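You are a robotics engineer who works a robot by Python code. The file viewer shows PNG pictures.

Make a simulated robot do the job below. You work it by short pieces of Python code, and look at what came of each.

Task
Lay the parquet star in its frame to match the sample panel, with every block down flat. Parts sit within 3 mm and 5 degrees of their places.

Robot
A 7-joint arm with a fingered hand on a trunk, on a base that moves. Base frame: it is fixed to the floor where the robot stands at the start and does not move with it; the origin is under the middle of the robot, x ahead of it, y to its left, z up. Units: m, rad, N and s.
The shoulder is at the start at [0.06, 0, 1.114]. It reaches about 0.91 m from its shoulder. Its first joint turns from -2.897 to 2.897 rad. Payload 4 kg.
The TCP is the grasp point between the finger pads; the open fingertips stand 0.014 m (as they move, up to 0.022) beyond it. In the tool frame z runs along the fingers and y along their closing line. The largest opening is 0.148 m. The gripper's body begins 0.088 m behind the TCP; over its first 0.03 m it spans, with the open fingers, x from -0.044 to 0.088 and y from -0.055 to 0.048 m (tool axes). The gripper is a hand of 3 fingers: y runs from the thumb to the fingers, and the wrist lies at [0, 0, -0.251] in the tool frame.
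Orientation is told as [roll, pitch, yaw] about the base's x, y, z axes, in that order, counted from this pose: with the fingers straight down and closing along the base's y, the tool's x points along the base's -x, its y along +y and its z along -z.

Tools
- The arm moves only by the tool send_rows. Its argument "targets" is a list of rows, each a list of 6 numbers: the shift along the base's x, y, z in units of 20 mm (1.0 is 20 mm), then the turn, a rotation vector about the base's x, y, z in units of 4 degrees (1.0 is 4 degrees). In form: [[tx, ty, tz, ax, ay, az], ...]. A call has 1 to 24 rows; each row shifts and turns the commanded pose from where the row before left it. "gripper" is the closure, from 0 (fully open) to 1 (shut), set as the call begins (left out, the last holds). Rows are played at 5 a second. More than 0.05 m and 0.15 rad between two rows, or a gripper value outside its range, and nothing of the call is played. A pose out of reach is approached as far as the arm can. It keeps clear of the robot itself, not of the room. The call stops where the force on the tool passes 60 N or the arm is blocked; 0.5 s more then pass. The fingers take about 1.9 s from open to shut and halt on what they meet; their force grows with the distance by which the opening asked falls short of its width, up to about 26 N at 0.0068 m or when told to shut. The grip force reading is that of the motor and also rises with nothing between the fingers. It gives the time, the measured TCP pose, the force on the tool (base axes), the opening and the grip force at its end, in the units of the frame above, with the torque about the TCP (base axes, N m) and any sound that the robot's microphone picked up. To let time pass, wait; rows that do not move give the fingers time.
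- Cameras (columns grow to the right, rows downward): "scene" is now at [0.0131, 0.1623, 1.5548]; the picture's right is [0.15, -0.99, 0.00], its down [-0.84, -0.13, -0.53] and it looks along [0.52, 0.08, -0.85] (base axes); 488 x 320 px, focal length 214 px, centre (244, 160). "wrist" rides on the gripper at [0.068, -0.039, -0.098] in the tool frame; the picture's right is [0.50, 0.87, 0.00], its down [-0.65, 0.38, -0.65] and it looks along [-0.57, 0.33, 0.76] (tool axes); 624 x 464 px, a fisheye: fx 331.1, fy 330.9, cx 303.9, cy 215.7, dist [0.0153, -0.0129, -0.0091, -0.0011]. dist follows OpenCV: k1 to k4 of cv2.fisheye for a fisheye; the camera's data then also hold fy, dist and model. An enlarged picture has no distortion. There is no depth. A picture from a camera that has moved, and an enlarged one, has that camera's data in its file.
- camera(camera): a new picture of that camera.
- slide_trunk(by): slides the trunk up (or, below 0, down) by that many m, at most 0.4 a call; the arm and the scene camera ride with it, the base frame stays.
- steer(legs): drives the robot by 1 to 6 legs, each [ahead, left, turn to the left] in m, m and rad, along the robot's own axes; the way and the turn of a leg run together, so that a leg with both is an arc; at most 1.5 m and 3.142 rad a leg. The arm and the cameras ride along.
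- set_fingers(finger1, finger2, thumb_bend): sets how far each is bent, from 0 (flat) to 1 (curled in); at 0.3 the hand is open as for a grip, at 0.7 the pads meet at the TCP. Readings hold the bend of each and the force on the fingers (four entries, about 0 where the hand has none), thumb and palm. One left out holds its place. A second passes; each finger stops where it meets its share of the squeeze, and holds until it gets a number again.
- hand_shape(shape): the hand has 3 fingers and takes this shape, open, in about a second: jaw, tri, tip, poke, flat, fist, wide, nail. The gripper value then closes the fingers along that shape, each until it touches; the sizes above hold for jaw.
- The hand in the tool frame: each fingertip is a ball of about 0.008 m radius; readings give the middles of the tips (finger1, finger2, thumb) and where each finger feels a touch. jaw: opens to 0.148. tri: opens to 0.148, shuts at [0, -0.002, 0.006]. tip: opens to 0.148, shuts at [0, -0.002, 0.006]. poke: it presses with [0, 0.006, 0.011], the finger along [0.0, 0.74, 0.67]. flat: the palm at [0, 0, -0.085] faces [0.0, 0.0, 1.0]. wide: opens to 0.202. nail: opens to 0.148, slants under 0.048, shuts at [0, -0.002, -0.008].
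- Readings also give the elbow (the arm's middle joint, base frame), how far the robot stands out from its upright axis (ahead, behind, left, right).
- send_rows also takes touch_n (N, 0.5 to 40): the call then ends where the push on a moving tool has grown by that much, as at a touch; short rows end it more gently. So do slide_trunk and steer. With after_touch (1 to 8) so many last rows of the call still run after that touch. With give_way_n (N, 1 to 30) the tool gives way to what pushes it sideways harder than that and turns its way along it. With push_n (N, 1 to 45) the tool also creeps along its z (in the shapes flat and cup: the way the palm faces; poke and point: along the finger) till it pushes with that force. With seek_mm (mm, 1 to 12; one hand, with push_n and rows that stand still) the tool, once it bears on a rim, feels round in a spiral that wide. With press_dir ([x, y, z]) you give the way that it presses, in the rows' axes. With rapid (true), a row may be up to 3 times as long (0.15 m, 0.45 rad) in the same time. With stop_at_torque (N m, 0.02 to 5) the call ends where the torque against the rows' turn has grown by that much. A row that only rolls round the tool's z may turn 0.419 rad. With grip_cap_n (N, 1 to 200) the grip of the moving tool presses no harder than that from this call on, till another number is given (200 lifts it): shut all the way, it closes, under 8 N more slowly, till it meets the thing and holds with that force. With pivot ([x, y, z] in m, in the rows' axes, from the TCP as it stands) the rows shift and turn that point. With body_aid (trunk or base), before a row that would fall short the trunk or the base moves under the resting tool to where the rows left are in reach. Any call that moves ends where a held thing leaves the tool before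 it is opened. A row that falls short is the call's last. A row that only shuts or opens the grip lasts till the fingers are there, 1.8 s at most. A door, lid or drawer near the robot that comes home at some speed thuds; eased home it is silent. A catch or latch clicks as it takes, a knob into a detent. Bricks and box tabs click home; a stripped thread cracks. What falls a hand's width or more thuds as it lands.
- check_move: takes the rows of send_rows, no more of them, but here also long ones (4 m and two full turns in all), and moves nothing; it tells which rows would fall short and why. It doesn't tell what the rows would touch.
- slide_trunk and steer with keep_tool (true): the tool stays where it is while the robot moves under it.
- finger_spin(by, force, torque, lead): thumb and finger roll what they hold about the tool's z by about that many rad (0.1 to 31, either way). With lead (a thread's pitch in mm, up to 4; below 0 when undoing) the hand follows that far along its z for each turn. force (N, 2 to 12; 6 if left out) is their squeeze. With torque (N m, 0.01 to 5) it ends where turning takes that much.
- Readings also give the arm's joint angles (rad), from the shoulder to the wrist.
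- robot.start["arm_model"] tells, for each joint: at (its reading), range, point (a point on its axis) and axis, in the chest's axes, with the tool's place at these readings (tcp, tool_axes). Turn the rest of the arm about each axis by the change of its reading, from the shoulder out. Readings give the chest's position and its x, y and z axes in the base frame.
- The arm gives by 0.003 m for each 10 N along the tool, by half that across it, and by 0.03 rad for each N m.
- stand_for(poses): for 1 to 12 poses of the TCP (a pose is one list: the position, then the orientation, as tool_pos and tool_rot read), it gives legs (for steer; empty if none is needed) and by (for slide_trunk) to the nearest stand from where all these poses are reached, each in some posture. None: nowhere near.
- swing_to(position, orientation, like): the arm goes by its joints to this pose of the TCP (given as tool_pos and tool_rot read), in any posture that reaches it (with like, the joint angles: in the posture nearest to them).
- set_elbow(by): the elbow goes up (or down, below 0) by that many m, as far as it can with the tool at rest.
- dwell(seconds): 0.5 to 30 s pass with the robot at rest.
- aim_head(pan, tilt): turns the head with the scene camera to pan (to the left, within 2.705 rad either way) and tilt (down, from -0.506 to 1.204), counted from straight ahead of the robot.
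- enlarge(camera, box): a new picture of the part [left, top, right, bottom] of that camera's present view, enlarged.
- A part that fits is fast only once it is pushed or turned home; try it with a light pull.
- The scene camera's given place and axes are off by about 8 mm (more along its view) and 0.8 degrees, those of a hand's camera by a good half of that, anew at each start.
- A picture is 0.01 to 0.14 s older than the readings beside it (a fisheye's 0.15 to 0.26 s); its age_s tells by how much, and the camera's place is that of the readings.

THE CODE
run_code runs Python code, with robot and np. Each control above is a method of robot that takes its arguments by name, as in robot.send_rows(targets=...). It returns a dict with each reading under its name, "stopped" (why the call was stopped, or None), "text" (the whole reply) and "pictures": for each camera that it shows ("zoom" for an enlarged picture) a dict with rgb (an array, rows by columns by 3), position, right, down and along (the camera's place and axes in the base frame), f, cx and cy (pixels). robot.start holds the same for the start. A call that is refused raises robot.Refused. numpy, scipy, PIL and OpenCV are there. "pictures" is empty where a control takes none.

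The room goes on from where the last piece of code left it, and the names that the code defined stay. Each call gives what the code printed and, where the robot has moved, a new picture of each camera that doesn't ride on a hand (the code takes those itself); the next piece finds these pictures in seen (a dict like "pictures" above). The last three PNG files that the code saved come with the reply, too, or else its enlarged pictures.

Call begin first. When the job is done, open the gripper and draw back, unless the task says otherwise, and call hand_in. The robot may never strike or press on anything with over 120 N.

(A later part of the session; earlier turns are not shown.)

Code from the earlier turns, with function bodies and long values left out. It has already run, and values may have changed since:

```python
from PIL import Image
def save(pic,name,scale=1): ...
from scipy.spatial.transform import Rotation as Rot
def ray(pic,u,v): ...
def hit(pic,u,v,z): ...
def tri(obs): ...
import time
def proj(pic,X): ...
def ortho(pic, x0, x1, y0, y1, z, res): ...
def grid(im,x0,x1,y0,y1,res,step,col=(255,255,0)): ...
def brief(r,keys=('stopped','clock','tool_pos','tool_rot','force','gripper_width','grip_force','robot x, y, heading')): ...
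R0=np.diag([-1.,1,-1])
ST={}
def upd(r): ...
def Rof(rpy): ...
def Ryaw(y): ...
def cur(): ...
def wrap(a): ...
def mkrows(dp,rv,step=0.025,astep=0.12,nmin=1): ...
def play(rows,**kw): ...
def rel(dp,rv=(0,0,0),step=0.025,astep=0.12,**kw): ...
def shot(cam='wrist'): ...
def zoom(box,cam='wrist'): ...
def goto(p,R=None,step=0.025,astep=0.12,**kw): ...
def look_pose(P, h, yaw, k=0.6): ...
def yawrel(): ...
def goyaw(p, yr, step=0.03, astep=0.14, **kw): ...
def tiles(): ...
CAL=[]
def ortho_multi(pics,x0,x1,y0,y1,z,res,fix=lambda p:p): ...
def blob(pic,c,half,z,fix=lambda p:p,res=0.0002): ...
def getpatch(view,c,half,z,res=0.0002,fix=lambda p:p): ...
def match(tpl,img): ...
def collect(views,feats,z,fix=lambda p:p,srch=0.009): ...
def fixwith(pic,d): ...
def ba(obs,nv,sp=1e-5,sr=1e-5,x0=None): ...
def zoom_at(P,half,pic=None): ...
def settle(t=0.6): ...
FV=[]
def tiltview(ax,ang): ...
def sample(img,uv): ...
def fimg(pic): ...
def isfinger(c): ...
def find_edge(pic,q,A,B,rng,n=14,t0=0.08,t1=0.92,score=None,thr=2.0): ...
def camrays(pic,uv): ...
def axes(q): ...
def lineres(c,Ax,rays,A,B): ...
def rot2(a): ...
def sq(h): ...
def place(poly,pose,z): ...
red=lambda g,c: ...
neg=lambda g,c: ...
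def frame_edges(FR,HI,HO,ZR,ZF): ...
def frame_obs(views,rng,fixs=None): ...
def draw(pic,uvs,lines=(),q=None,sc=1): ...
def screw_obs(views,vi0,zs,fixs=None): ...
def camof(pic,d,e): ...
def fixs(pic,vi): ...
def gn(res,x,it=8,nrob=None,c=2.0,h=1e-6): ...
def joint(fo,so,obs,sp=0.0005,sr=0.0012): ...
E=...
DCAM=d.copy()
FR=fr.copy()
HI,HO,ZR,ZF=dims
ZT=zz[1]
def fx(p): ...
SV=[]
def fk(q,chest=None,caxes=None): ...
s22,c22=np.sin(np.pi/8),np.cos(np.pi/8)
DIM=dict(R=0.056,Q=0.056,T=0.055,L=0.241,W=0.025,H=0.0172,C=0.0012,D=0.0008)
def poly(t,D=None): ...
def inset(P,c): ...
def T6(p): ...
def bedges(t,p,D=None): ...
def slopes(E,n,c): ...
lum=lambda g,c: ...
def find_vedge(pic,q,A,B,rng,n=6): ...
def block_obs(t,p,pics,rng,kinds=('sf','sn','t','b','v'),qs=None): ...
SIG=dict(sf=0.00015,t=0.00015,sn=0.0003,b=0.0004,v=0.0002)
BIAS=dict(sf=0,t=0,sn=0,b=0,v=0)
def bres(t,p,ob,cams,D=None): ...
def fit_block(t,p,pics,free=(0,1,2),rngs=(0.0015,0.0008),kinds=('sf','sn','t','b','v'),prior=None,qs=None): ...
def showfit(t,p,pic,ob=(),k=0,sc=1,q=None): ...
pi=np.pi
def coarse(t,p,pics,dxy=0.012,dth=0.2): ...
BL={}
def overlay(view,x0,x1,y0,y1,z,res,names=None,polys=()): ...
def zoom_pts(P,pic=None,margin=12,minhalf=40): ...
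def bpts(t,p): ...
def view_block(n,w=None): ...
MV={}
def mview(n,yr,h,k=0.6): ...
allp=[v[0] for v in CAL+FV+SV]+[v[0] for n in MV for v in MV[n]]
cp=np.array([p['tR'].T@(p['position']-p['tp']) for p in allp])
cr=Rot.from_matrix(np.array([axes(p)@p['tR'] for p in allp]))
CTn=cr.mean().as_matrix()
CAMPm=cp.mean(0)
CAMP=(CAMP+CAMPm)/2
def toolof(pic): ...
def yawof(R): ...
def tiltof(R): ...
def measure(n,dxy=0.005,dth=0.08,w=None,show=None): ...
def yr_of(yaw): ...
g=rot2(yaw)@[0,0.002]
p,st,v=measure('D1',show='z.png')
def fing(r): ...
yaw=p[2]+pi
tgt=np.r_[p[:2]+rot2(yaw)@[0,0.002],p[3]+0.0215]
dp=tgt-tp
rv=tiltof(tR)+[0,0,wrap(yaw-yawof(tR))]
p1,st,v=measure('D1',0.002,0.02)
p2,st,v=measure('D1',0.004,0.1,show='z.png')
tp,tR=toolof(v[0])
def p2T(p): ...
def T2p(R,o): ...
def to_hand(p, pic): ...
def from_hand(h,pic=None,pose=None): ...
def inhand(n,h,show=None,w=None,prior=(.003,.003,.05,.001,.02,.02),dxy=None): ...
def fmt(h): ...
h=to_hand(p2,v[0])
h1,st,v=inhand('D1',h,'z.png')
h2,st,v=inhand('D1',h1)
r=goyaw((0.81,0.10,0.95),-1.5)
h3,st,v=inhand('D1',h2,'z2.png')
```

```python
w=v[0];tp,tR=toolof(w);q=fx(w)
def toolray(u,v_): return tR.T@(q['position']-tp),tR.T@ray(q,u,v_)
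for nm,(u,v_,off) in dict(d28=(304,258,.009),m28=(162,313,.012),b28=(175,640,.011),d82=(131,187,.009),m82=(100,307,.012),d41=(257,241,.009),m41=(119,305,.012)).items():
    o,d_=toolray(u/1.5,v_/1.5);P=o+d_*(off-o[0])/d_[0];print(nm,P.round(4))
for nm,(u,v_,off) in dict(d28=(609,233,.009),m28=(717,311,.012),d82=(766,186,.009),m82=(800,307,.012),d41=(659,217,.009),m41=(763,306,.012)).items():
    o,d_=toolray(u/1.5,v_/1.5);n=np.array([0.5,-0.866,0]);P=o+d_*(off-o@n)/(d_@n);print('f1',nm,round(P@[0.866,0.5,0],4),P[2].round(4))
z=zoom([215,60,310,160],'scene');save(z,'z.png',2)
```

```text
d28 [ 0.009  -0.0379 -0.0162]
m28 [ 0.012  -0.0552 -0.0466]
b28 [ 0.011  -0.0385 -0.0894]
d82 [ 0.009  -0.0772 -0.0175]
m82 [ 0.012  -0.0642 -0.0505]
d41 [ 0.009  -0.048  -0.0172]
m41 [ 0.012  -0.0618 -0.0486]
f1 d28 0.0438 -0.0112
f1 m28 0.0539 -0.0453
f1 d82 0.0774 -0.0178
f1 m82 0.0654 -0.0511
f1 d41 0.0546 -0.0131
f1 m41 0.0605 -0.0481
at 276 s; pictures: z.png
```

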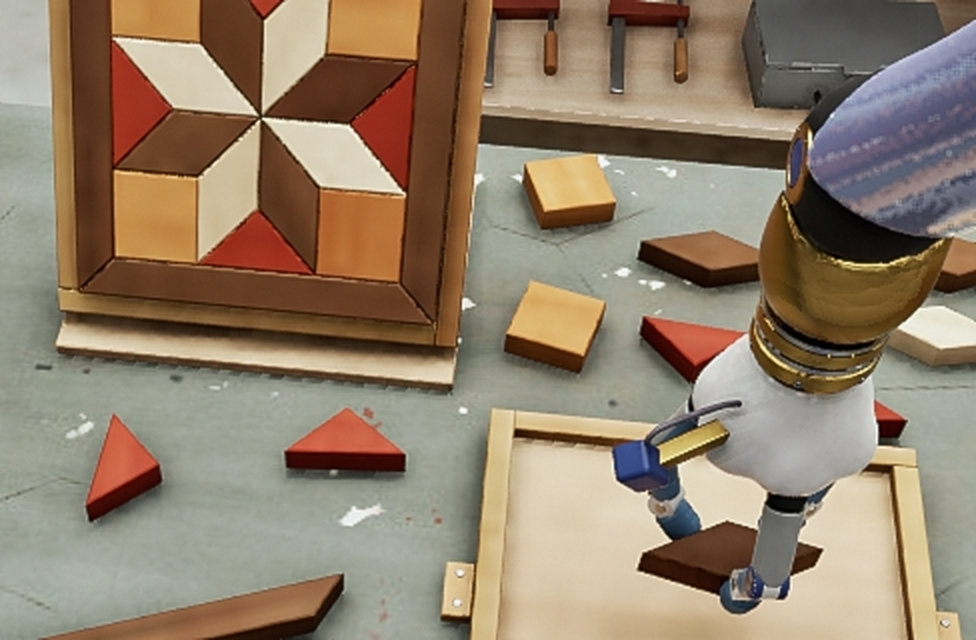

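```python
A0=0.056;W0=0.026
SLOT={}
for k in range(8): a=pi/8+k*pi/4;SLOT['R%d'%k]=('R',np.array([A0*c22*np.cos(a),A0*c22*np.sin(a),a]))
for k in range(4):
    a=k*pi/2;u=np.array([np.cos(a),np.sin(a)]);hq=A0*(0.5+0.5**.5)
    SLOT['Q%d'%k]=('Q',np.r_[rot2(a)@[hq,hq],a]);SLOT['T%d'%k]=('T',np.r_[u*A0*(1+0.5**.5-(1-0.5**.5)),a+pi/2]);SLOT['S%d'%k]=('S',np.r_[u*(A0*(1+0.5**.5)+W0/2),a+pi/2])
ZF=ZT+0.0105
def slotpose(s):
    l=SLOT[s][1];return np.r_[FR[:2]+rot2(FR[2])@l[:2],l[2]+FR[2],ZF,0,0]
def toframe(p): return np.r_[rot2(-FR[2])@(p[:2]-FR[:2]),p[2]-FR[2]]
PL={}  # block name -> slot
def prism_block(c,P,V,z0,z1,infl=0):
    d=c-P;t0=np.full(len(P),1e-4);t1=np.ones(len(P));n=len(V);pl=[]
    for i in range(n):
        e=V[(i+1)%n]-V[i];no=np.array([e[1],-e[0],0])/np.hypot(e[0],e[1]);pl.append((no,no[:2]@V[i][:2]+infl))
    pl+=[(np.array([0,0,1.]),z1+infl),(np.array([0,0,-1.]),-z0+infl)]
    for no,o in pl:
        a=P@no-o;b=d@no;b=np.where(abs(b)<1e-12,1e-12,b);t=-a/b
        t0=np.where(b<0,np.maximum(t0,t),t0);t1=np.where(b>0,np.minimum(t1,t),t1)
    return t0<t1
def finger_pts(tips):
    out=[]
    for j,(tip,u) in enumerate(zip(tips,([0.866,0.5],[-0.866,0.5],[0,-1]))):
        u=np.array(u);r=np.array(tip[:2])@u
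        dr=np.interp(r,[0.028,0.041,0.082],[0.0379,0.048,0.0772] if j==2 else [0.0438,0.0546,0.0774]) if r>=0.028 else r+(0.01 if j==2 else 0.016)
        ch=[(r,tip[2]),(dr,-0.0165 if j==2 else np.interp(r,[.028,.082],[-.0112,-.0178])),(np.interp(r,[0.007,0.028,0.041,0.082],[0.043,0.0548,0.061,0.065]),-0.047),(0.038,-0.092)]
        for (a,b),rad in zip(zip(ch[:-1],ch[1:]),(0.0115,0.012,0.015)):
            for t in np.linspace(0,1,7): rr,zz=np.array(a)*(1-t)+np.array(b)*t;out.append([u[0]*rr,u[1]*rr,zz,rad])
    return np.array(out)
def shot(cam='wrist'):
    r=robot.camera(camera=cam); p=r['pictures'][cam]; p['tp'],p['tR']=cur(); p['tips']=ST['fingertips']; return p
def make_vis(q,w,blocks,held=None):
    c=q['position'];A=axes(q);Rt=A.T@Rot.from_rotvec(DCAM[:3]).as_matrix()@CTn;tp=c-Rt@(CAMP+DCAM[3:])
    F=finger_pts(w['tips']);FW=F[:,:3]@Rt.T+tp
    rim=[place(np.array([[HO,-HO],[HO,HO],[HI,HO],[HI,-HO]])@rot2(k*pi/2).T,FR,0) for k in range(4)]
    def vis(P,own=None,fing=True):
        ok=np.ones(len(P),bool)
        if fing:
            d=P-c;d/=np.linalg.norm(d,axis=1,keepdims=True);f=FW-c;al=d@f.T;dd=np.sqrt(np.maximum((f**2).sum(1)[None]-al**2,0))
            ok&=~((dd<F[None,:,3])&(al>0)).any(1)
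        for n,(t,p) in blocks.items():
            if n==own: continue
            hd_=(n==held);ok&=~prism_block(c,P,place(poly(t),p,0),p[3],p[3]+DIM['H']+(0.001 if hd_ else 0),0.0015 if hd_ else -0.0001)
        if own!='frame':
            for V in rim: ok&=~prism_block(c,P,V,ZT,ZR,0.0003)
        return ok
    return vis
def inside_any(P,blocks,own):
    m=np.zeros(len(P),bool)
    for n,(t,p) in blocks.items():
        if n==own: continue
        V=place(poly(t),p,0)[:,:2];ins=np.ones(len(P),bool)
        for i in range(len(V)):
            e=V[(i+1)%len(V)]-V[i];ins&=(e[0]*(P[:,1]-V[i][1])-e[1]*(P[:,0]-V[i][0]))>0
        m|=ins
    return m
def find_pts(pic,q,P,e,rng,score,thr):
    nin=np.cross([0,0,1.],e);uv,zz=proj(q,P);uv2,_=proj(q,P+e*1e-4);uv3,_=proj(q,P+nin*1e-4)
    tg=uv2-uv;tg/=np.linalg.norm(tg,axis=1,keepdims=True);nn=np.stack([-tg[:,1],tg[:,0]],1);nn*=np.sign(((uv3-uv)*nn).sum(1))[:,None]
    img=fimg(pic);H,W=img.shape[:2];ok=(zz>0.02)&(uv[:,0]>8)&(uv[:,0]<W-8)&(uv[:,1]>8)&(uv[:,1]<H-8)
    if ok.sum()<2: return np.zeros((0,2))
    uv,tg,nn,zz=uv[ok],tg[ok],nn[ok],zz[ok];R=max(2,int(np.ceil(rng*pic['f']/np.median(zz))));ss=np.arange(-R-3,R+3.01,0.5)
    G=uv[:,None,:]+ss[None,:,None]*nn[:,None,:]
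    pr=sum(sample(img,G+k*tg[:,None,:]) for k in(-3,-1.5,0,1.5,3))/5;g=pr[:,2:]-pr[:,:-2]
    s=np.linalg.norm(g,axis=-1) if score is None else score(g,pr[:,1:-1]);out=[]
    for i in range(len(uv)):
        if G[i].min()<4 or G[i,:,0].max()>W-4 or G[i,:,1].max()>H-4 or isfinger(pr[i]).any(): continue
        j=4+int(np.argmax(s[i,4:-4]))
        if s[i,j]<thr or s[i,j]<s[i,j-1] or s[i,j]<s[i,j+1]: continue
        out.append(uv[i]+(ss[j+1]+0.25*(s[i,j-1]-s[i,j+1])/(s[i,j-1]-2*s[i,j]+s[i,j+1]-1e-9))*nn[i])
    return np.array(out).reshape(-1,2)
FB=dict(itf=0,otf=0,itn=0,otn=0)
def fedge(tag,i):
    V=place(sq((HI if tag[0]=='i' else HO)+FB[tag]),FR,ZR);return V[i],V[(i+1)%4]
def frame_obs2(pics,qs,vis,rng,blocks={}):
    out=[];c=qs[0]['position']
    for i in range(4):
        for tag in FB:
            A,B=fedge(tag,i);e=(B-A)/np.linalg.norm(B-A);nin=np.cross([0,0,1.],e);s=(c-A)@nin/(c[2]-A[2])
            ts=np.linspace(0.03,0.97,48);P=A+ts[:,None]*(B-A)
            if tag=='itf':
                if s<0.2: continue
                sc=neg
            elif tag=='otf':
                if s<0.05: continue
                sc=lambda g,c:g[...,0]-0.7*g[...,2];P=P[abs(ts-0.5)>0.09]
            elif tag=='otn':
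                if s>-0.15: continue
                sc=lum;P=P[abs(ts-0.5)>0.09]
            else:
                if s>-0.05: continue
                sc=lambda g,c:g[...,2]-0.9*g[...,0]
            m=vis(P,'frame')&vis(P+nin*0.0015,'frame')&vis(P-nin*0.001,'frame')
            if tag=='itn': m&=~inside_any(P+nin*0.004,blocks,None)
            if m.sum()<3: continue
            for k,(pic,q) in enumerate(zip(pics,qs)):
                uv=find_pts(pic,q,P[m],e,rng,sc,2.5 if tag=='itn' else 4)
                if len(uv)>=3: out.append((k,tag,i,uv,camrays(pic,uv)))
    return out
def qof(pic,e):
    q=dict(pic);c,A=camof(pic,DCAM,e);q['position']=c;q['right'],q['down'],q['along']=A;return q
Ej=E.copy();acc={k:[] for k in FB}
for vi,vw in enumerate(FV):
    vw[0]['tips']=robot.start['fingertips'];qs=[qof(x,Ej[vi]) for x in vw[1:]];vis=make_vis(qs[0],vw[0],{})
    for k,tag,i,uv,rays in frame_obs2(vw[1:],qs,vis,0.0015):
        A,B_=fedge(tag,i);nin=np.cross([0,0,1.],(B_-A)/np.linalg.norm(B_-A));d_=rays@axes(qs[k]);P=qs[k]['position']+d_*((ZR-qs[k]['position'][2])/d_[:,2])[:,None]
        acc[tag].append((round(float((qs[k]['position']-A)@nin/(qs[k]['position'][2]-ZR)),2),round(float(np.median(-(P-A)@nin)*1e3),2),len(uv)))
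for k in acc: print(k,sorted(acc[k]))
```

```text
itf [(0.24, 0.01, 20), (0.24, 0.07, 33), (0.25, 0.05, 28), (0.25, 0.09, 24), (0.3, -0.05, 11), (0.3, 0.04, 39), (0.31, -0.12, 19), (0.31, -0.07, 32), (0.32, -0.11, 20), (0.32, -0.01, 32), (0.35, -0.06, 22), (0.35, -0.05, 28), (0.37, -0.14, 18), (0.37, -0.08, 34), (0.38, -0.12, 27), (0.38, -0.09, 23), (0.41, 0.19, 35), (0.42, -0.11, 13), (0.42, 0.06, 37), (0.44, 0.04, 11), (0.47, -0.06, 25), (0.47, -0.03, 25), (0.47, 0.13, 24), (0.47, 0.18, 27), (0.49, 0.05, 24), (0.49, 0.22, 27), (0.71, -0.03, 11), (0.71, 0.14, 42), (0.8, -0.15, 44), (0.8, 0.18, 8), (0.87, -0.19, 9), (0.87, 0.13, 44), (0.88, 0.03, 6), (0.88, 0.17, 38), (0.91, -0.47, 6), (0.91, -0.03, 44), (0.91, 0.13, 48), (0.93, -0.32, 13), (0.93, -0.15, 37), (0.97, -0.21, 17), (0.97, 0.12, 33), (1.22, -0.09, 9), (1.22, -0.01, 41), (1.24, -0.31, 20), (1.24, 0.22, 29)]
otf [(0.07, 0.1, 30), (0.07, 0.15, 9), (0.14, 0.14, 11), (0.14, 0.18, 25), (0.31, -0.03, 22), (0.31, 0.05, 19), (0.31, 0.11, 19), (0.35, 0.05, 25), (0.35, 0.09, 11), (0.36, 0.12, 19), (0.36, 0.12, 23), (0.37, 0.01, 20), (0.37, 0.09, 22), (0.4, 0.05, 19), (0.4, 0.06, 20), (0.42, 0.08, 19), (0.42, 0.09, 24), (0.43, 0.13, 20), (0.43, 0.15, 19), (0.46, -0.01, 16), (0.47, -0.12, 23), (0.47, -0.01, 14), (0.52, -0.07, 14), (0.52, -0.04, 19), (0.52, -0.04, 20), (0.52, 0.09, 19), (0.54, -0.02, 20), (0.54, 0.02, 6), (0.77, -0.12, 31), (0.77, -0.05, 9), (0.86, -0.1, 4), (0.86, 0.09, 32), (0.93, -0.14, 5), (0.93, -0.08, 31), (0.94, 0.0, 24), (0.96, -0.08, 38), (0.96, -0.06, 6), (0.96, -0.02, 34), (0.98, 0.03, 12), (0.98, 0.12, 29), (1.03, -0.15, 16), (1.03, -0.0, 24), (1.29, -0.07, 5), (1.29, -0.03, 26), (1.3, -0.04, 19), (1.3, 0.03, 21)]
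itn [(-0.28, 0.03, 17), (-0.28, 0.06, 34), (-0.18, -0.19, 16), (-0.18, -0.1, 34), (-0.08, -0.25, 4), (-0.08, -0.25, 47), (-0.08, -0.03, 46), (-0.08, 0.04, 9)]
otn [(-0.22, -0.07, 17), (-0.22, 0.13, 20)]
at 276 s; pictures: none, as the robot has not moved
```

```python
def block_obs2(n,blocks,pics,qs,vis,rng,held):
    t,p=blocks[n];E=bedges(t,p);m_=len(poly(t));c=qs[0]['position'];sl=slopes(E,m_,c);out=[]
    others={k:v for k,v in blocks.items() if k!=held}
    for i in range(m_):
        A,B=E['sf',i];L=np.linalg.norm(B-A);e=(B-A)/L;nin=np.cross([0,0,1.],e);m=int(np.clip(L/0.003,8,50));t0=min(0.12,0.006/L);ts=np.linspace(t0,1-t0,m);s=sl[i]
        adj=inside_any(A+ts[:,None]*(B-A)-nin*0.003,others,n) if n!=held else np.zeros(m,bool)
        todo=[]
        if s>1.25: todo.append(('t',None,~adj))
        elif s>0.0: todo+=[('sf',None,~adj),('sf',lum,adj&(s<0.75))]
        elif s<-0.1:
            todo.append(('sn',lum,~adj&(s<-0.2)|adj&(s>-0.75)))
            if s<-0.3: todo.append(('b',None,~adj))
        for nm,sc,mask in todo:
            if mask.sum()<3: continue
            A_,B_=E[nm,i];P=(A_+ts[:,None]*(B_-A_))[mask];ok=vis(P+[0,0,0.0002],n)
            if not adj[mask].any(): ok&=vis(P-nin*0.001+[0,0,0.0002],n)
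            ok&=vis(P+nin*0.001,n) if nm!='b' else vis(P+[0,0,0.002],n)
            if ok.sum()<3: continue
            for k,(pic,q) in enumerate(zip(pics,qs)):
                uv=find_pts(pic,q,P[ok],e,rng,sc,3)
                if len(uv)>=3:
                    out.append((k,nm,i,uv,camrays(pic,uv)))
                    if len(uv)>=0.7*ok.sum(): break
        if sl[i]*sl[i-1]<0 and min(abs(sl[i]),abs(sl[i-1]))>0.1 and (n==held or n not in PL):
            A_,B_=E['v',i]
            if vis(A_+np.array([[.25],[.85]])*(B_-A_),n).all():
                uv=find_vedge(pics[0],qs[0],A_,B_,rng)
                if len(uv)>=3: out.append((0,'v',i,uv,camrays(pics[0],uv)))
    return out
PSIG={}  # prior sigma of each laid block (m)
def scenefit(w,pics,held=None,h=None,names=None,rngs=(0.002,0.001,0.0006),useframe=True,hprior=(.002,.002,.03,.001,.02,.02),e0=None):
    names=list(PL) if names is None else names
    e=np.zeros(6) if e0 is None else e0.copy();blocks={n:(BL[n][0],BL[n][1].copy()) for n in set(names)|set(PL) if n!=held};P0={n:blocks[n][1].copy() for n in blocks}
    def toolpose(e):
        c,A=camof(w,DCAM,e);Rt=A.T@Rot.from_rotvec(DCAM[:3]).as_matrix()@CTn;return c-Rt@(CAMP+DCAM[3:]),Rt
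    if held: h=h.copy();h0=h.copy()
    se=np.array([.0007]*3+[.0012]*3)
    for rng in rngs:
        qs=[qof(x,e) for x in pics]
        if held: blocks[held]=(BL[held][0],from_hand(h,pose=toolpose(e)))
        vis=make_vis(qs[0],w,blocks,held)
        OB={n:block_obs2(n,blocks,pics,qs,vis,min(rng,0.0012) if n==held and rng>0.0015 else rng,held) for n in ([x for x in names if x!=held]+([held] if held else []))}
        OB={n:o for n,o in OB.items() if o};fo=frame_obs2(pics,qs,vis,rng,blocks) if useframe else []
        act=[n for n in OB if n!=held];N=6+3*len(act)
        if held and held in OB:
            pose=toolpose(e);cam=[camof(w,DCAM,e)]*len(pics);t=BL[held][0]
            f=lambda x:np.r_[bres(t,from_hand(x,pose=pose),OB[held],cam),(x-h0)/np.array(hprior)]
            h,hc=gn(f,h,3,len(f(h))-6);hr=f(h)[:-6]
        for it in range(3):
            cams=[camof(w,DCAM,e)]+[camof(w,DCAM,e+1e-6*np.eye(6)[j]) for j in range(6)];rs=[];Js=[]
            if fo:
                FE={(tag,i):fedge(tag,i) for _,tag,i,_,_ in fo}
                g=lambda cam:np.concatenate([lineres(*cam,rays,*FE[tag,i])/0.0005 for k,tag,i,uv,rays in fo])
                r=g(cams[0]);J=np.zeros((len(r),N))
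                for j in range(6): J[:,j]=(g(cams[j+1])-r)/1e-6
                rs.append(r);Js.append(J)
            for a,n in enumerate(act):
                t,p=blocks[n];Eb=bedges(t,p)
                def g(cam,Eb): return np.concatenate([lineres(*cam,rays,*[X+(np.cross([0,0,1.],(Eb[nm,i][1]-Eb[nm,i][0])/np.linalg.norm(Eb[nm,i][1]-Eb[nm,i][0]))*BIAS[nm] if BIAS[nm] else 0) for X in Eb[nm,i]])/(2*SIG[nm]) for k,nm,i,uv,rays in OB[n]])
                r=g(cams[0],Eb);J=np.zeros((len(r),N))
                for j in range(6): J[:,j]=(g(cams[j+1],Eb)-r)/1e-6
                for j in range(3): J[:,6+3*a+j]=(g(cams[0],bedges(t,p+1e-6*np.eye(6)[j]))-r)/1e-6
                rs.append(r);Js.append(J)
            if not rs: break
            r=np.concatenate(rs);J=np.vstack(Js)
            sg=np.r_[se,np.concatenate([[PSIG.get(n,0.0004)]*2+[PSIG.get(n,0.0004)/(0.08 if blocks[n][0]=='S' else 0.03)] for n in act]) if act else []]
            rp=np.r_[e,np.concatenate([(blocks[n][1]-P0[n])[:3] for n in act]) if act else []];dx=np.zeros(N)
            for j in range(6):
                wt=1/(1+((r+J@dx)/(1.0 if j or it else 3.0))**2);Hs=J.T@(J*wt[:,None])+np.diag(1/sg**2);dx=-np.linalg.solve(Hs,J.T@(wt*r)+rp/sg**2)
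            e=e+dx[:6]
            for a,n in enumerate(act): blocks[n][1][:3]+=dx[6+3*a:9+3*a]
            if np.abs(dx).max()<3e-5: break
    out=dict(e=e,tool=toolpose(e),blocks=blocks,OB=OB,fo=fo,w=w,pics=pics,held=held,act=act)
    if rs: out['sd']=np.sqrt(np.diag(np.linalg.inv(Hs)));out['q']=(len(r),round(float(np.median(abs(r))),2))
    if held: out['h']=h;blocks[held]=(BL[held][0],from_hand(h,pose=out['tool']));out['p']=blocks[held][1];out['hq']=(len(hr),round(float(np.median(abs(hr))),2))
    return out
def showscene(S,name='z.png',ks=None):
    ims=[]
    for k,pic in enumerate(S['pics']):
        if ks is not None and k not in ks: continue
        q=qof(pic,S['e']);L=[]
        for n,(t,p) in S['blocks'].items():
            if n in S['OB']: E=bedges(t,p);L+=[E[o[1],o[2]] for o in S['OB'][n] if o[0]==k and n==S['held']]
        ims.append(draw(pic,[o[3] for n in S['OB'] for o in S['OB'][n] if o[0]==k]+[o[3] for o in S['fo'] if o[0]==k],L,q))
    Image.fromarray(np.hstack(ims)).save(name)
def look(held=None,h=None,**kw):
    settle(0.5);w=shot();pics=[zoom([195,95,415,315]),zoom([70,0,320,330]),zoom([290,0,540,330])]
    return scenefit(w,pics,held,h,**kw)
def delta_to(S,tgt):
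    Rc,oc=T6(S['p']);Rd,od=T6(tgt);dR=Rd@Rc.T;tp=S['tool'][0]
    return od-dR@(oc-tp)-tp,Rot.from_matrix(dR).as_rotvec()
def err(S,tgt):
    p=S['p'];return 'dx %.2f dy %.2f dz %.2f | th %.1f rx %.1f ry %.1f'%((p[0]-tgt[0])*1e3,(p[1]-tgt[1])*1e3,(p[3]-tgt[3])*1e3,wrap(p[2]-tgt[2])*1e3,p[4]*1e3,p[5]*1e3)
t0=time.time();S=look('D1',h3);print(time.time()-t0,(S['e']*1e3).round(2),(S['sd']*1e3).round(2),S['q'],S['hq'],fmt(S['h']));showscene(S)
tgt=slotpose('R2');tgt[2]+=pi*np.round((S['p'][2]-tgt[2])/pi);tgt[3]+=0.025;print(tgt,err(S,tgt))
```

```text
6.13796854019165 [ 0.4   0.03 -0.24 -0.54 -0.27 -0.27] [0.26 0.23 0.14 0.74 0.92 0.73] (249, 0.25) (60, 0.18) [x 0.39 y -3.07 z -21.70 mm | th -3084.9 rx 22.7 ry -4.9 mrad]
[ 0.78653365  0.14618556 -1.19756179  0.89652703  0.          0.        ] dx 26.11 dy -46.33 dz 28.77 | th -246.0 rx 2.4 ry 25.6
at 276 s; pictures: scene, z.png
```

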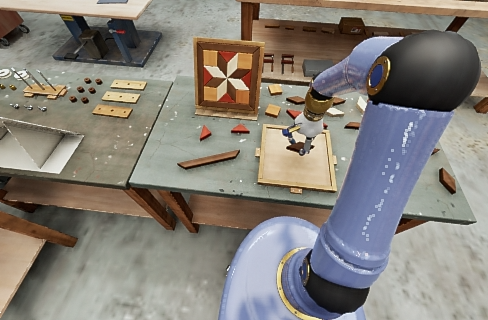

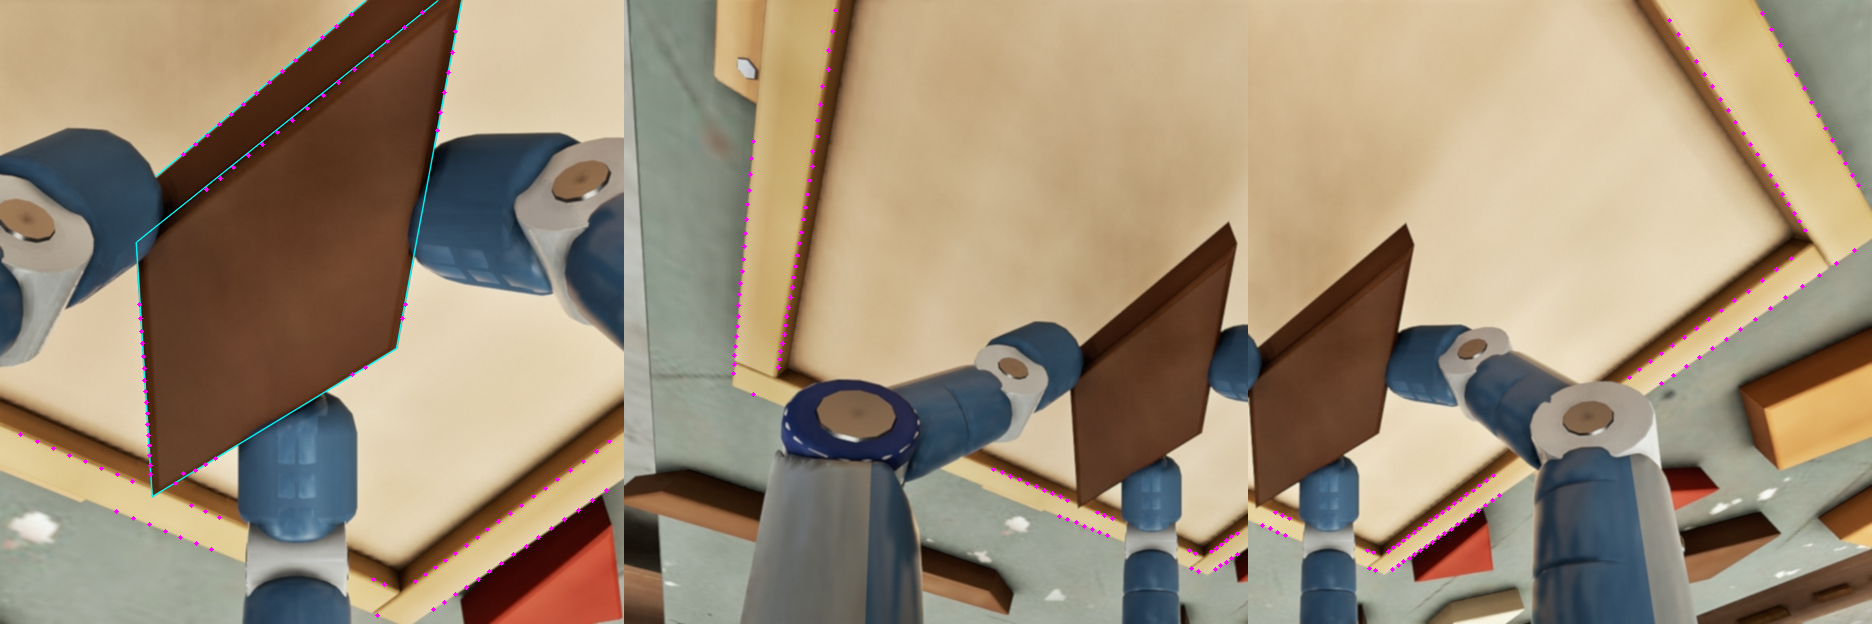

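```python
def look(held=None,h=None,**kw):
    settle(0.5);w=shot();pics=[zoom([180,50,430,300]),zoom([70,0,320,330]),zoom([290,0,540,330])]
    return scenefit(w,pics,held,h,**kw)
for i in range(4):
    dp,rv=delta_to(S,tgt);rel(dp,rv,step=0.015);S=look('D1',S['h']);print(err(S,tgt),fmt(S['h']),(S['e']*1e3).round(1),ST['tool_pos'],ST['tool_rot'])
for i in range(3):
    rel([0,0,-0.006],step=0.003);tgt[3]-=0.006;S=look('D1',S['h']);print('down',err(S,tgt),fmt(S['h']),ST['tool_pos'],ST['tool_rot'])
```

```text
dx 0.40 dy 0.52 dz 0.79 | th -5.3 rx -2.3 ry 3.9 [x 0.36 y -2.97 z -21.68 mm | th -3085.9 rx 28.3 ry -5.9 mrad] [-0.  -0.1 -0.4 -1.1 -0.5 -0.6] [0.7839, 0.1448, 0.9191] [-0.022, 0.008, 1.883]
dx -0.94 dy -0.45 dz 0.55 | th 3.5 rx 7.4 ry 6.3 [x 0.39 y -2.96 z -21.69 mm | th -3086.1 rx 28.4 ry -7.8 mrad] [-0.9 -0.4  0.4 -0.5  0.5 -0.1] [0.7826, 0.1442, 0.9191] [-0.026, -0.001, 1.892]
dx -1.01 dy 0.36 dz 0.26 | th 3.0 rx -0.1 ry -3.5 [x 0.41 y -2.96 z -21.71 mm | th -3086.4 rx 28.6 ry -8.5 mrad] [-0.2 -0.4 -0.2 -0.3  0.4 -0.5] [0.7827, 0.1454, 0.9179] [-0.035, 0.008, 1.893]
dx 0.50 dy -0.14 dz 0.39 | th -5.7 rx -0.3 ry -3.9 [x 0.41 y -2.96 z -21.71 mm | th -3086.5 rx 28.4 ry -8.4 mrad] [-0.3  0.2  0.3  0.1  0.4 -0.6] [0.7821, 0.1447, 0.9169] [-0.033, 0.01, 1.882]
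down dx 1.26 dy -0.30 dz 0.42 | th -5.7 rx -1.9 ry -4.4 [x 0.36 y -2.98 z -21.70 mm | th -3086.4 rx 28.3 ry -6.0 mrad] [0.7849, 0.1445, 0.9125] [-0.033, 0.01, 1.882]
down dx -0.00 dy 0.50 dz 0.34 | th -4.5 rx -3.7 ry -6.7 [x 0.28 y -3.02 z -21.59 mm | th -3085.2 rx 27.1 ry -4.1 mrad] [0.7844, 0.1454, 0.9054] [-0.033, 0.01, 1.882]
down dx 0.52 dy -0.34 dz 1.32 | th -5.1 rx -6.0 ry -1.5 [x 0.33 y -2.90 z -21.63 mm | th -3085.5 rx 32.4 ry -3.7 mrad] [0.7841, 0.1452, 0.9015] [-0.033, 0.01, 1.882]
at 285 s; pictures: scene, 422_zoom.png, 423_zoom.png, 424_zoom.png
```

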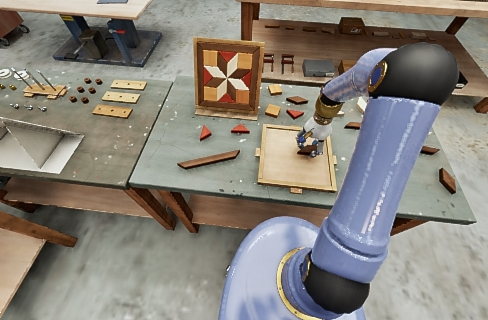

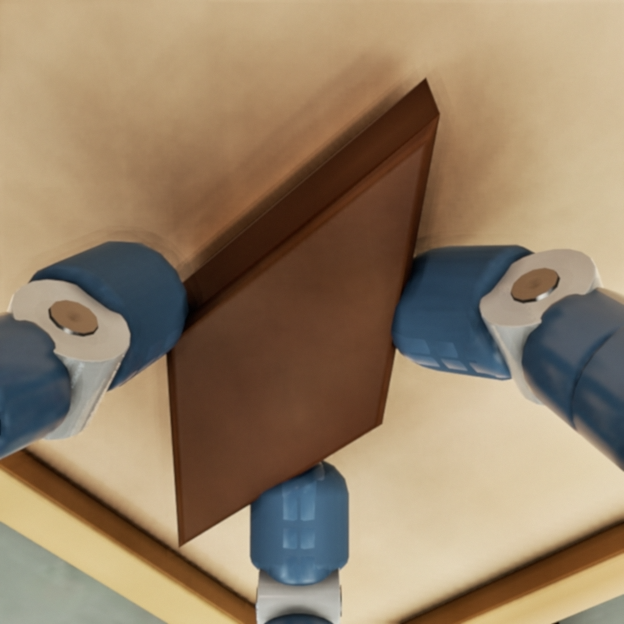

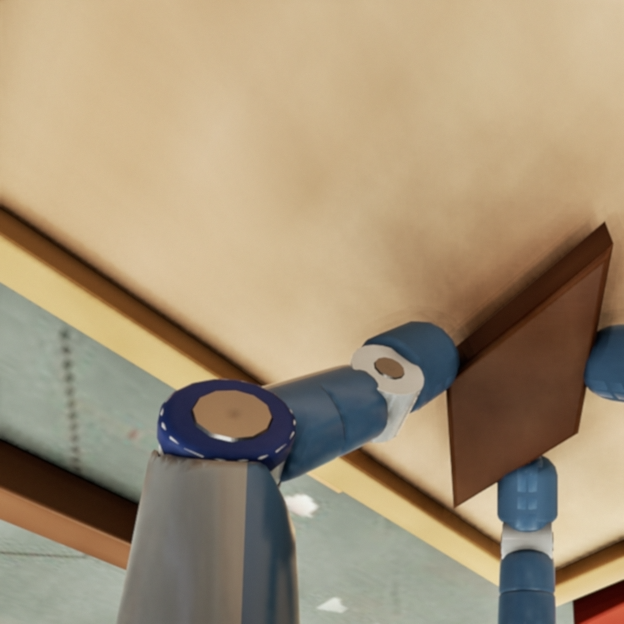

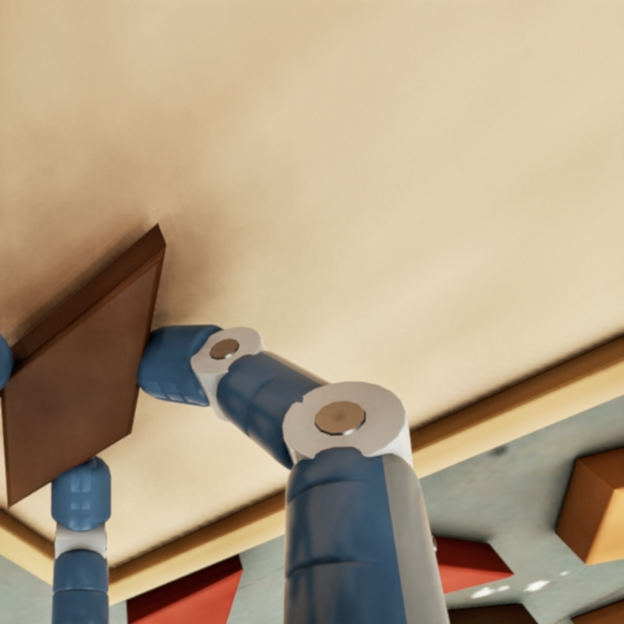

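```python
def gval(width): return float(np.clip(1-width/0.148,0,1))
rel([0,0,0.003],step=0.003);S=look('D1',S['h']);tg0=slotpose('R2');tg0[2]=tgt[2];print(err(S,tg0),fmt(S['h']));pb=S['p'].copy();tool_b=S['tool']
r=play([[0]*6]*3,gripper=gval(ST['gripper_width']+0.010));fing(r);settle()
BL['D1'][1]=np.r_[pb[:3],ZF,0,0];w=shot();v=view_block('D1',w);qs=[qof(x,S['e']) for x in v[1:]]
print((w['position']-S['w']['position'])*1e3)
p=coarse('R',BL['D1'][1],v,0.004,0.1);p,st,ob=fit_block('R',p,v[1:],free=(0,1,2,3),qs=qs);print('shift',((p-pb)*1e3).round(2),st,p[3]);Image.fromarray(showfit('R',p,v[1],ob,q=qs[0])).save('z.png')
BL['D1'][1]=p
```

```text
dx -0.54 dy 0.34 dz 10.02 | th -5.1 rx -6.2 ry -1.7 [x 0.33 y -2.91 z -21.63 mm | th -3085.4 rx 32.2 ry -3.4 mrad]
{'tool_pos': [0.7835, 0.1446, 0.9029], 'tool_rot': [-0.033, 0.01, 1.882], 'force': [-0.7, 0.4, -0.2], 'gripper_width': 0.0533, 'grip_force': 0.1, 'bend': [0.56, 0.56, 0.55], 'finger forces': [0.1, 0.0, 0.0, 0.0, 0.0, 0.0], 'fingertips': [[0.0306, 0.0174, 0.0054], [-0.0288, 0.0164, 0.0062], [0.0003, -0.0331, 0.0059]], 'touch': None}
[0.  0.  0.1]
shift [ -0.95   1.35 -25.2   -8.68   6.2    1.68] (102, 0.2, 1.0) 0.8728740151894163
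at 288 s; pictures: scene, z.png
```

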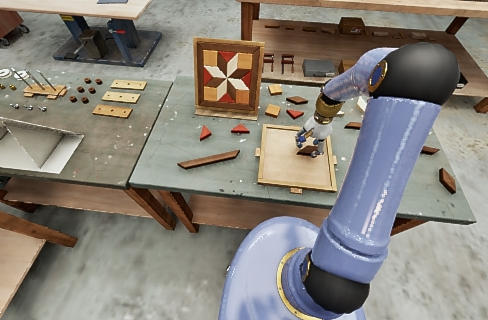

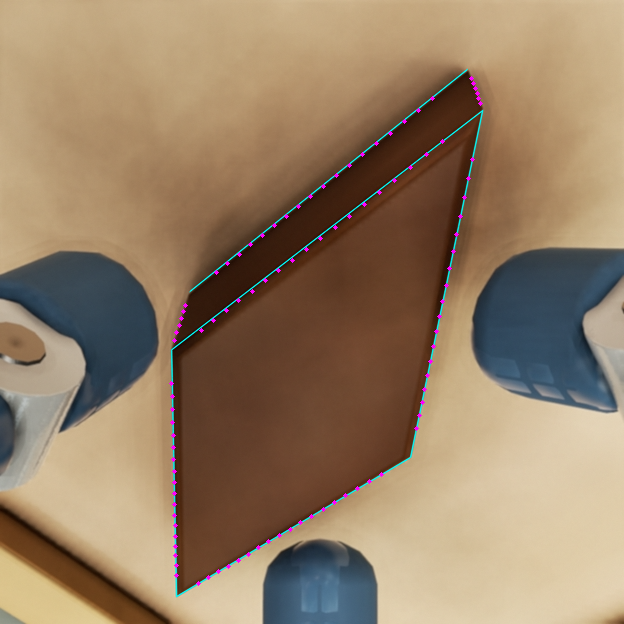

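```python
def align_grasp(n,gr,zc=0.0155,show=None,tol=0.0005,maxit=2):
    """gr: block pose in the hand frame (x,y,theta). Measures and moves the open hand to the grasp."""
    p,st,v=measure(n,0.004,0.06);BL[n][1]=p;tp,tR=toolof(v[0]);yaw=p[2]-gr[2]
    per={'R':pi,'Q':pi/2}.get(BL[n][0],2*pi);k=np.round((yawof(tR)-yaw)/per);yaw+=k*per;BL[n][1][2]+=k*per
    tgt=np.r_[p[:2]-rot2(yaw)@gr[:2],p[3]+zc+0.006];dp=tgt-tp;rv=tiltof(tR)+[0,0,wrap(yaw-yawof(tR))]
    if np.linalg.norm(rv[:2])<0.005: rv[:2]=0
    rows=mkrows([dp[0],dp[1],max(dp[2],0)],rv,0.005)+(mkrows([0,0,dp[2]],[0,0,0],0.005) if dp[2]<0 else [])
    r=play(rows,touch_n=6);settle(0.5)
    p,st,v=measure(n,0.002,0.02,show=show);BL[n][1]=p;h=to_hand(p,v[0]);return h,st
GR={'R':np.array([0,-0.002,0.])}
rel([0,0,0.004],gripper=gval(0.058));settle()
h,st=align_grasp('D1',GR['R']);print('pre',fmt(h),st)
r=play([[0]*6]*8,gripper=1.0,grip_cap_n=3);r=settle();fing(r)
h1,st,v=inhand('D1',h,dxy=0.003);print('grip',fmt(h1),st)
rel([0,0,0.011],step=0.003);settle();h2,st,v=inhand('D1',h1);print('lift',fmt(h2),st)
r=rel([0,0,-0.015],step=0.001,touch_n=1.5);r=settle(1);fing(r);print(r.get('mean force'));h3,st,v=inhand('D1',h2);print('touch',fmt(h3),BL['D1'][1][3])
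rel([0,0,0.011],step=0.003);settle();h4,st,v=inhand('D1',h3);print('lift',fmt(h4),st);pb=BL['D1'][1].copy()
r=play([[0]*6]*3,gripper=gval(ST['gripper_width']+0.010));settle()
BL['D1'][1]=np.r_[pb[:3],ZF,0,0];p,st,v=measure('D1',0.004,0.1);print('released',fmt(to_hand(p,v[0])),((p-pb)*1e3).round(2));BL['D1'][1]=p
```

```text
pre [x -0.00 y -2.03 z -21.14 mm | th -4.7 rx -6.1 ry -0.5 mrad] (100, 0.33, 0.97)
{'tool_pos': [0.7838, 0.1477, 0.8948], 'tool_rot': [0.006, 0.001, 1.92], 'force': [-0.3, 0.1, 0.3], 'gripper_width': 0.042, 'grip_force': 2.9, 'bend': [0.59, 0.59, 0.58], 'finger forces': [2.7, 2.2, 0.0, 0.0, 4.0, 0.0], 'fingertips': [[0.0258, 0.0154, 0.0051], [-0.0234, 0.0138, 0.005], [0.0, -0.0306, 0.0054]], 'touch': [[0.0238, 0.0102, 0.006], [-0.0219, 0.0076, 0.0061], [0.001, -0.0244, 0.0062]]}
grip [x -0.66 y -3.43 z -21.11 mm | th -16.4 rx 4.7 ry -3.7 mrad] (83, 0.32, 1.0)
lift [x -0.98 y -3.55 z -21.59 mm | th -8.4 rx 5.8 ry 14.5 mrad] (83, 0.24, 0.99)
STOP stopped in row 13: the force on the tool changed by as much as was asked; the commanded pose now lies on the row's line, as far along as the tool got
{'tool_pos': [0.7836, 0.1475, 0.8941], 'tool_rot': [0.004, 0.0, 1.919], 'force': [0.2, 0.1, 0.8], 'gripper_width': 0.042, 'grip_force': 3.1, 'bend': [0.59, 0.59, 0.58], 'finger forces': [2.4, 2.5, 0.0, 0.0, 4.4, 0.0], 'fingertips': [[0.0239, 0.0138, 0.0067], [-0.0244, 0.0145, 0.0062], [0.0, -0.0306, 0.0054]], 'touch': [[0.0226, 0.0081, 0.0063], [-0.0228, 0.0086, 0.0057], [0.0016, -0.0249, 0.0069]]}
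[0.12, -0.09, 0.82]
touch [x -0.72 y -3.62 z -21.09 mm | th -15.4 rx 9.6 ry -4.6 mrad] 0.8741299673101577
lift [x -0.65 y -3.49 z -21.25 mm | th -18.2 rx 22.0 ry -10.1 mrad] (83, 0.28, 0.99)
released [x -3.44 y -4.61 z -34.44 mm | th -146.3 rx -6.4 ry -0.2 mrad] [   1.93   -2.27 -128.12  -13.1     0.39  -30.15]
at 304 s; pictures: scene, 456_zoom.png, 460_zoom.png, 464_zoom.png
```

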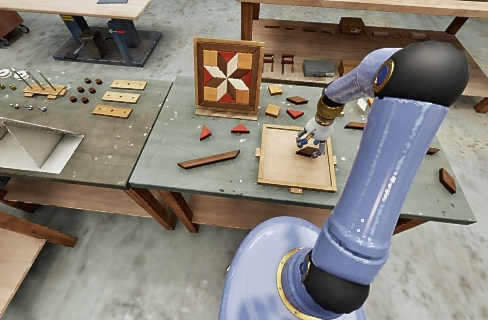

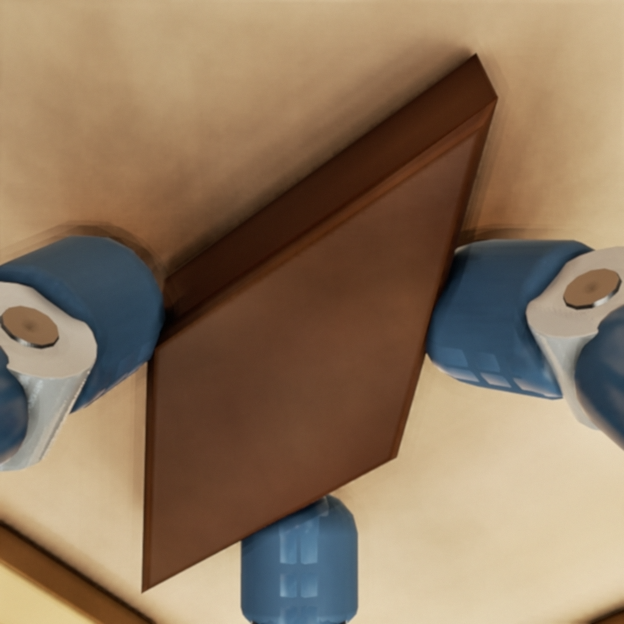

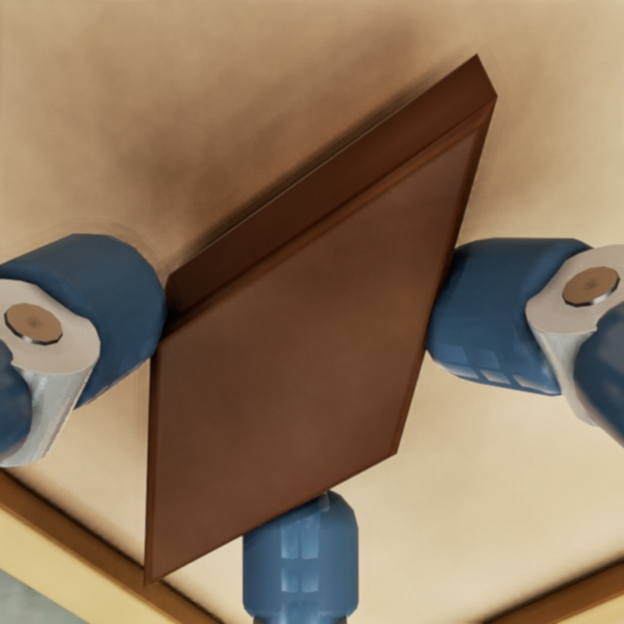

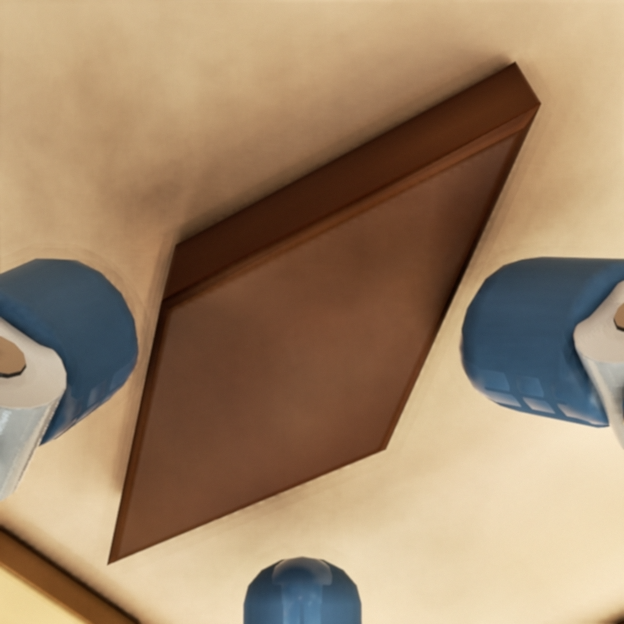

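```python
ZF=0.8728
def regrasp(n,gr,cap,zc=0.0155,wopen=0.060):
    rel([0,0,0.004],gripper=gval(wopen));settle()
    h,st=align_grasp(n,gr,zc)
    r=play([[0]*6]*8,gripper=1.0,grip_cap_n=cap);r=settle()
    h1,st,v=inhand(n,h,dxy=0.003);print(' pre',fmt(h),'\n grip',fmt(h1),st,r['finger forces'],r['bend']);return h1
def reltest(n,h1,lift,fn):
    rel([0,0,lift],step=0.003);settle();h4,st,v=inhand(n,h1);print(' lift',fmt(h4),st);pb=BL[n][1].copy()
    fn();r=settle();print(' after',r['bend'],r['finger forces'],r['fingertips'])
    BL[n][1]=np.r_[pb[:3],ZF,0,0];p,st,v=measure(n,0.004,0.16);hh=to_hand(p,v[0]);print(' SHIFT',fmt(hh-h4));BL[n][1]=p
def sf(d1,d2,d3):
    b=ST['bend'];kw={k:float(b[i]-d) for i,(k,d) in enumerate(zip(('finger1','finger2','thumb_bend'),(d1,d2,d3))) if d is not None}
    return upd(robot.set_fingers(**kw))
print('all three');h1=regrasp('D1',GR['R'],4);reltest('D1',h1,0.011,lambda:sf(.03,.03,.03))
print('thumb');h1=regrasp('D1',GR['R'],4);reltest('D1',h1,0.011,lambda:sf(None,None,.03))
print('gripper small');h1=regrasp('D1',GR['R'],4);reltest('D1',h1,0.011,lambda:play([[0]*6]*3,gripper=gval(ST['gripper_width']+0.004)))
```

```text
all three
 pre [x -0.91 y -1.99 z -21.83 mm | th 3.5 rx 1.7 ry -2.1 mrad] 
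 grip [x -0.87 y -2.21 z -21.16 mm | th 17.3 rx 10.6 ry -6.4 mrad] (82, 0.31, 1.0) [3.7, 2.7, 0.0, 0.0, 5.4, 0.0] [0.58, 0.59, 0.59]
 lift [x -0.76 y -2.29 z -21.18 mm | th 10.5 rx 15.8 ry -4.2 mrad] (82, 0.3, 0.96)
 after [0.56, 0.56, 0.55] [0.0, 0.1, 0.0, 0.0, 0.1, 0.0] [[0.0285, 0.0163, 0.0059], [-0.0293, 0.0174, 0.0064], [0.0009, -0.0344, 0.0054]]
 SHIFT [x -4.12 y -1.90 z -11.69 mm | th -55.2 rx -13.6 ry 0.2 mrad]
thumb
 pre [x 1.40 y -1.69 z -20.64 mm | th -3.1 rx 4.4 ry -0.7 mrad] 
 grip [x 0.69 y -2.71 z -20.74 mm | th 0.4 rx 5.3 ry -2.2 mrad] (81, 0.28, 1.0) [2.8, 3.4, 0.0, 0.0, 4.9, 0.1] [0.59, 0.59, 0.58]
 lift [x 0.78 y -2.96 z -20.88 mm | th -4.8 rx -1.2 ry 2.2 mrad] (81, 0.23, 0.99)
 after [0.6, 0.6, 0.54] [0.1, 0.3, 0.0, 0.1, 0.6, 0.0] [[0.0245, 0.0108, 0.0048], [-0.0243, 0.0118, 0.0042], [-0.0002, -0.0365, 0.0049]]
 SHIFT [x 1.65 y 0.39 z -10.45 mm | th 137.9 rx 3.6 ry -5.5 mrad]
gripper small
 pre [x -1.90 y -2.52 z -21.22 mm | th -52.2 rx 2.8 ry -1.1 mrad] 
 grip [x -1.98 y -3.43 z -24.13 mm | th -90.1 rx 7.3 ry -0.1 mrad] (81, 0.37, 1.0) [4.5, 1.7, 0.1, 0.0, 5.2, 0.0] [0.58, 0.61, 0.59]
 lift [x -1.96 y -3.57 z -24.39 mm | th -85.6 rx 29.4 ry -8.1 mrad] (81, 0.26, 1.0)
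 after [0.58, 0.58, 0.58] [0.0, 0.1, 0.0, 0.0, 0.0, 0.1] [[0.027, 0.0144, 0.0059], [-0.0266, 0.0144, 0.0058], [0.0, -0.0316, 0.006]]
 SHIFT [x -5.00 y 0.66 z -9.93 mm | th 6.8 rx -26.3 ry 5.7 mrad]
at 332 s; pictures: scene, 517_zoom.png, 521_zoom.png, 525_zoom.png
```

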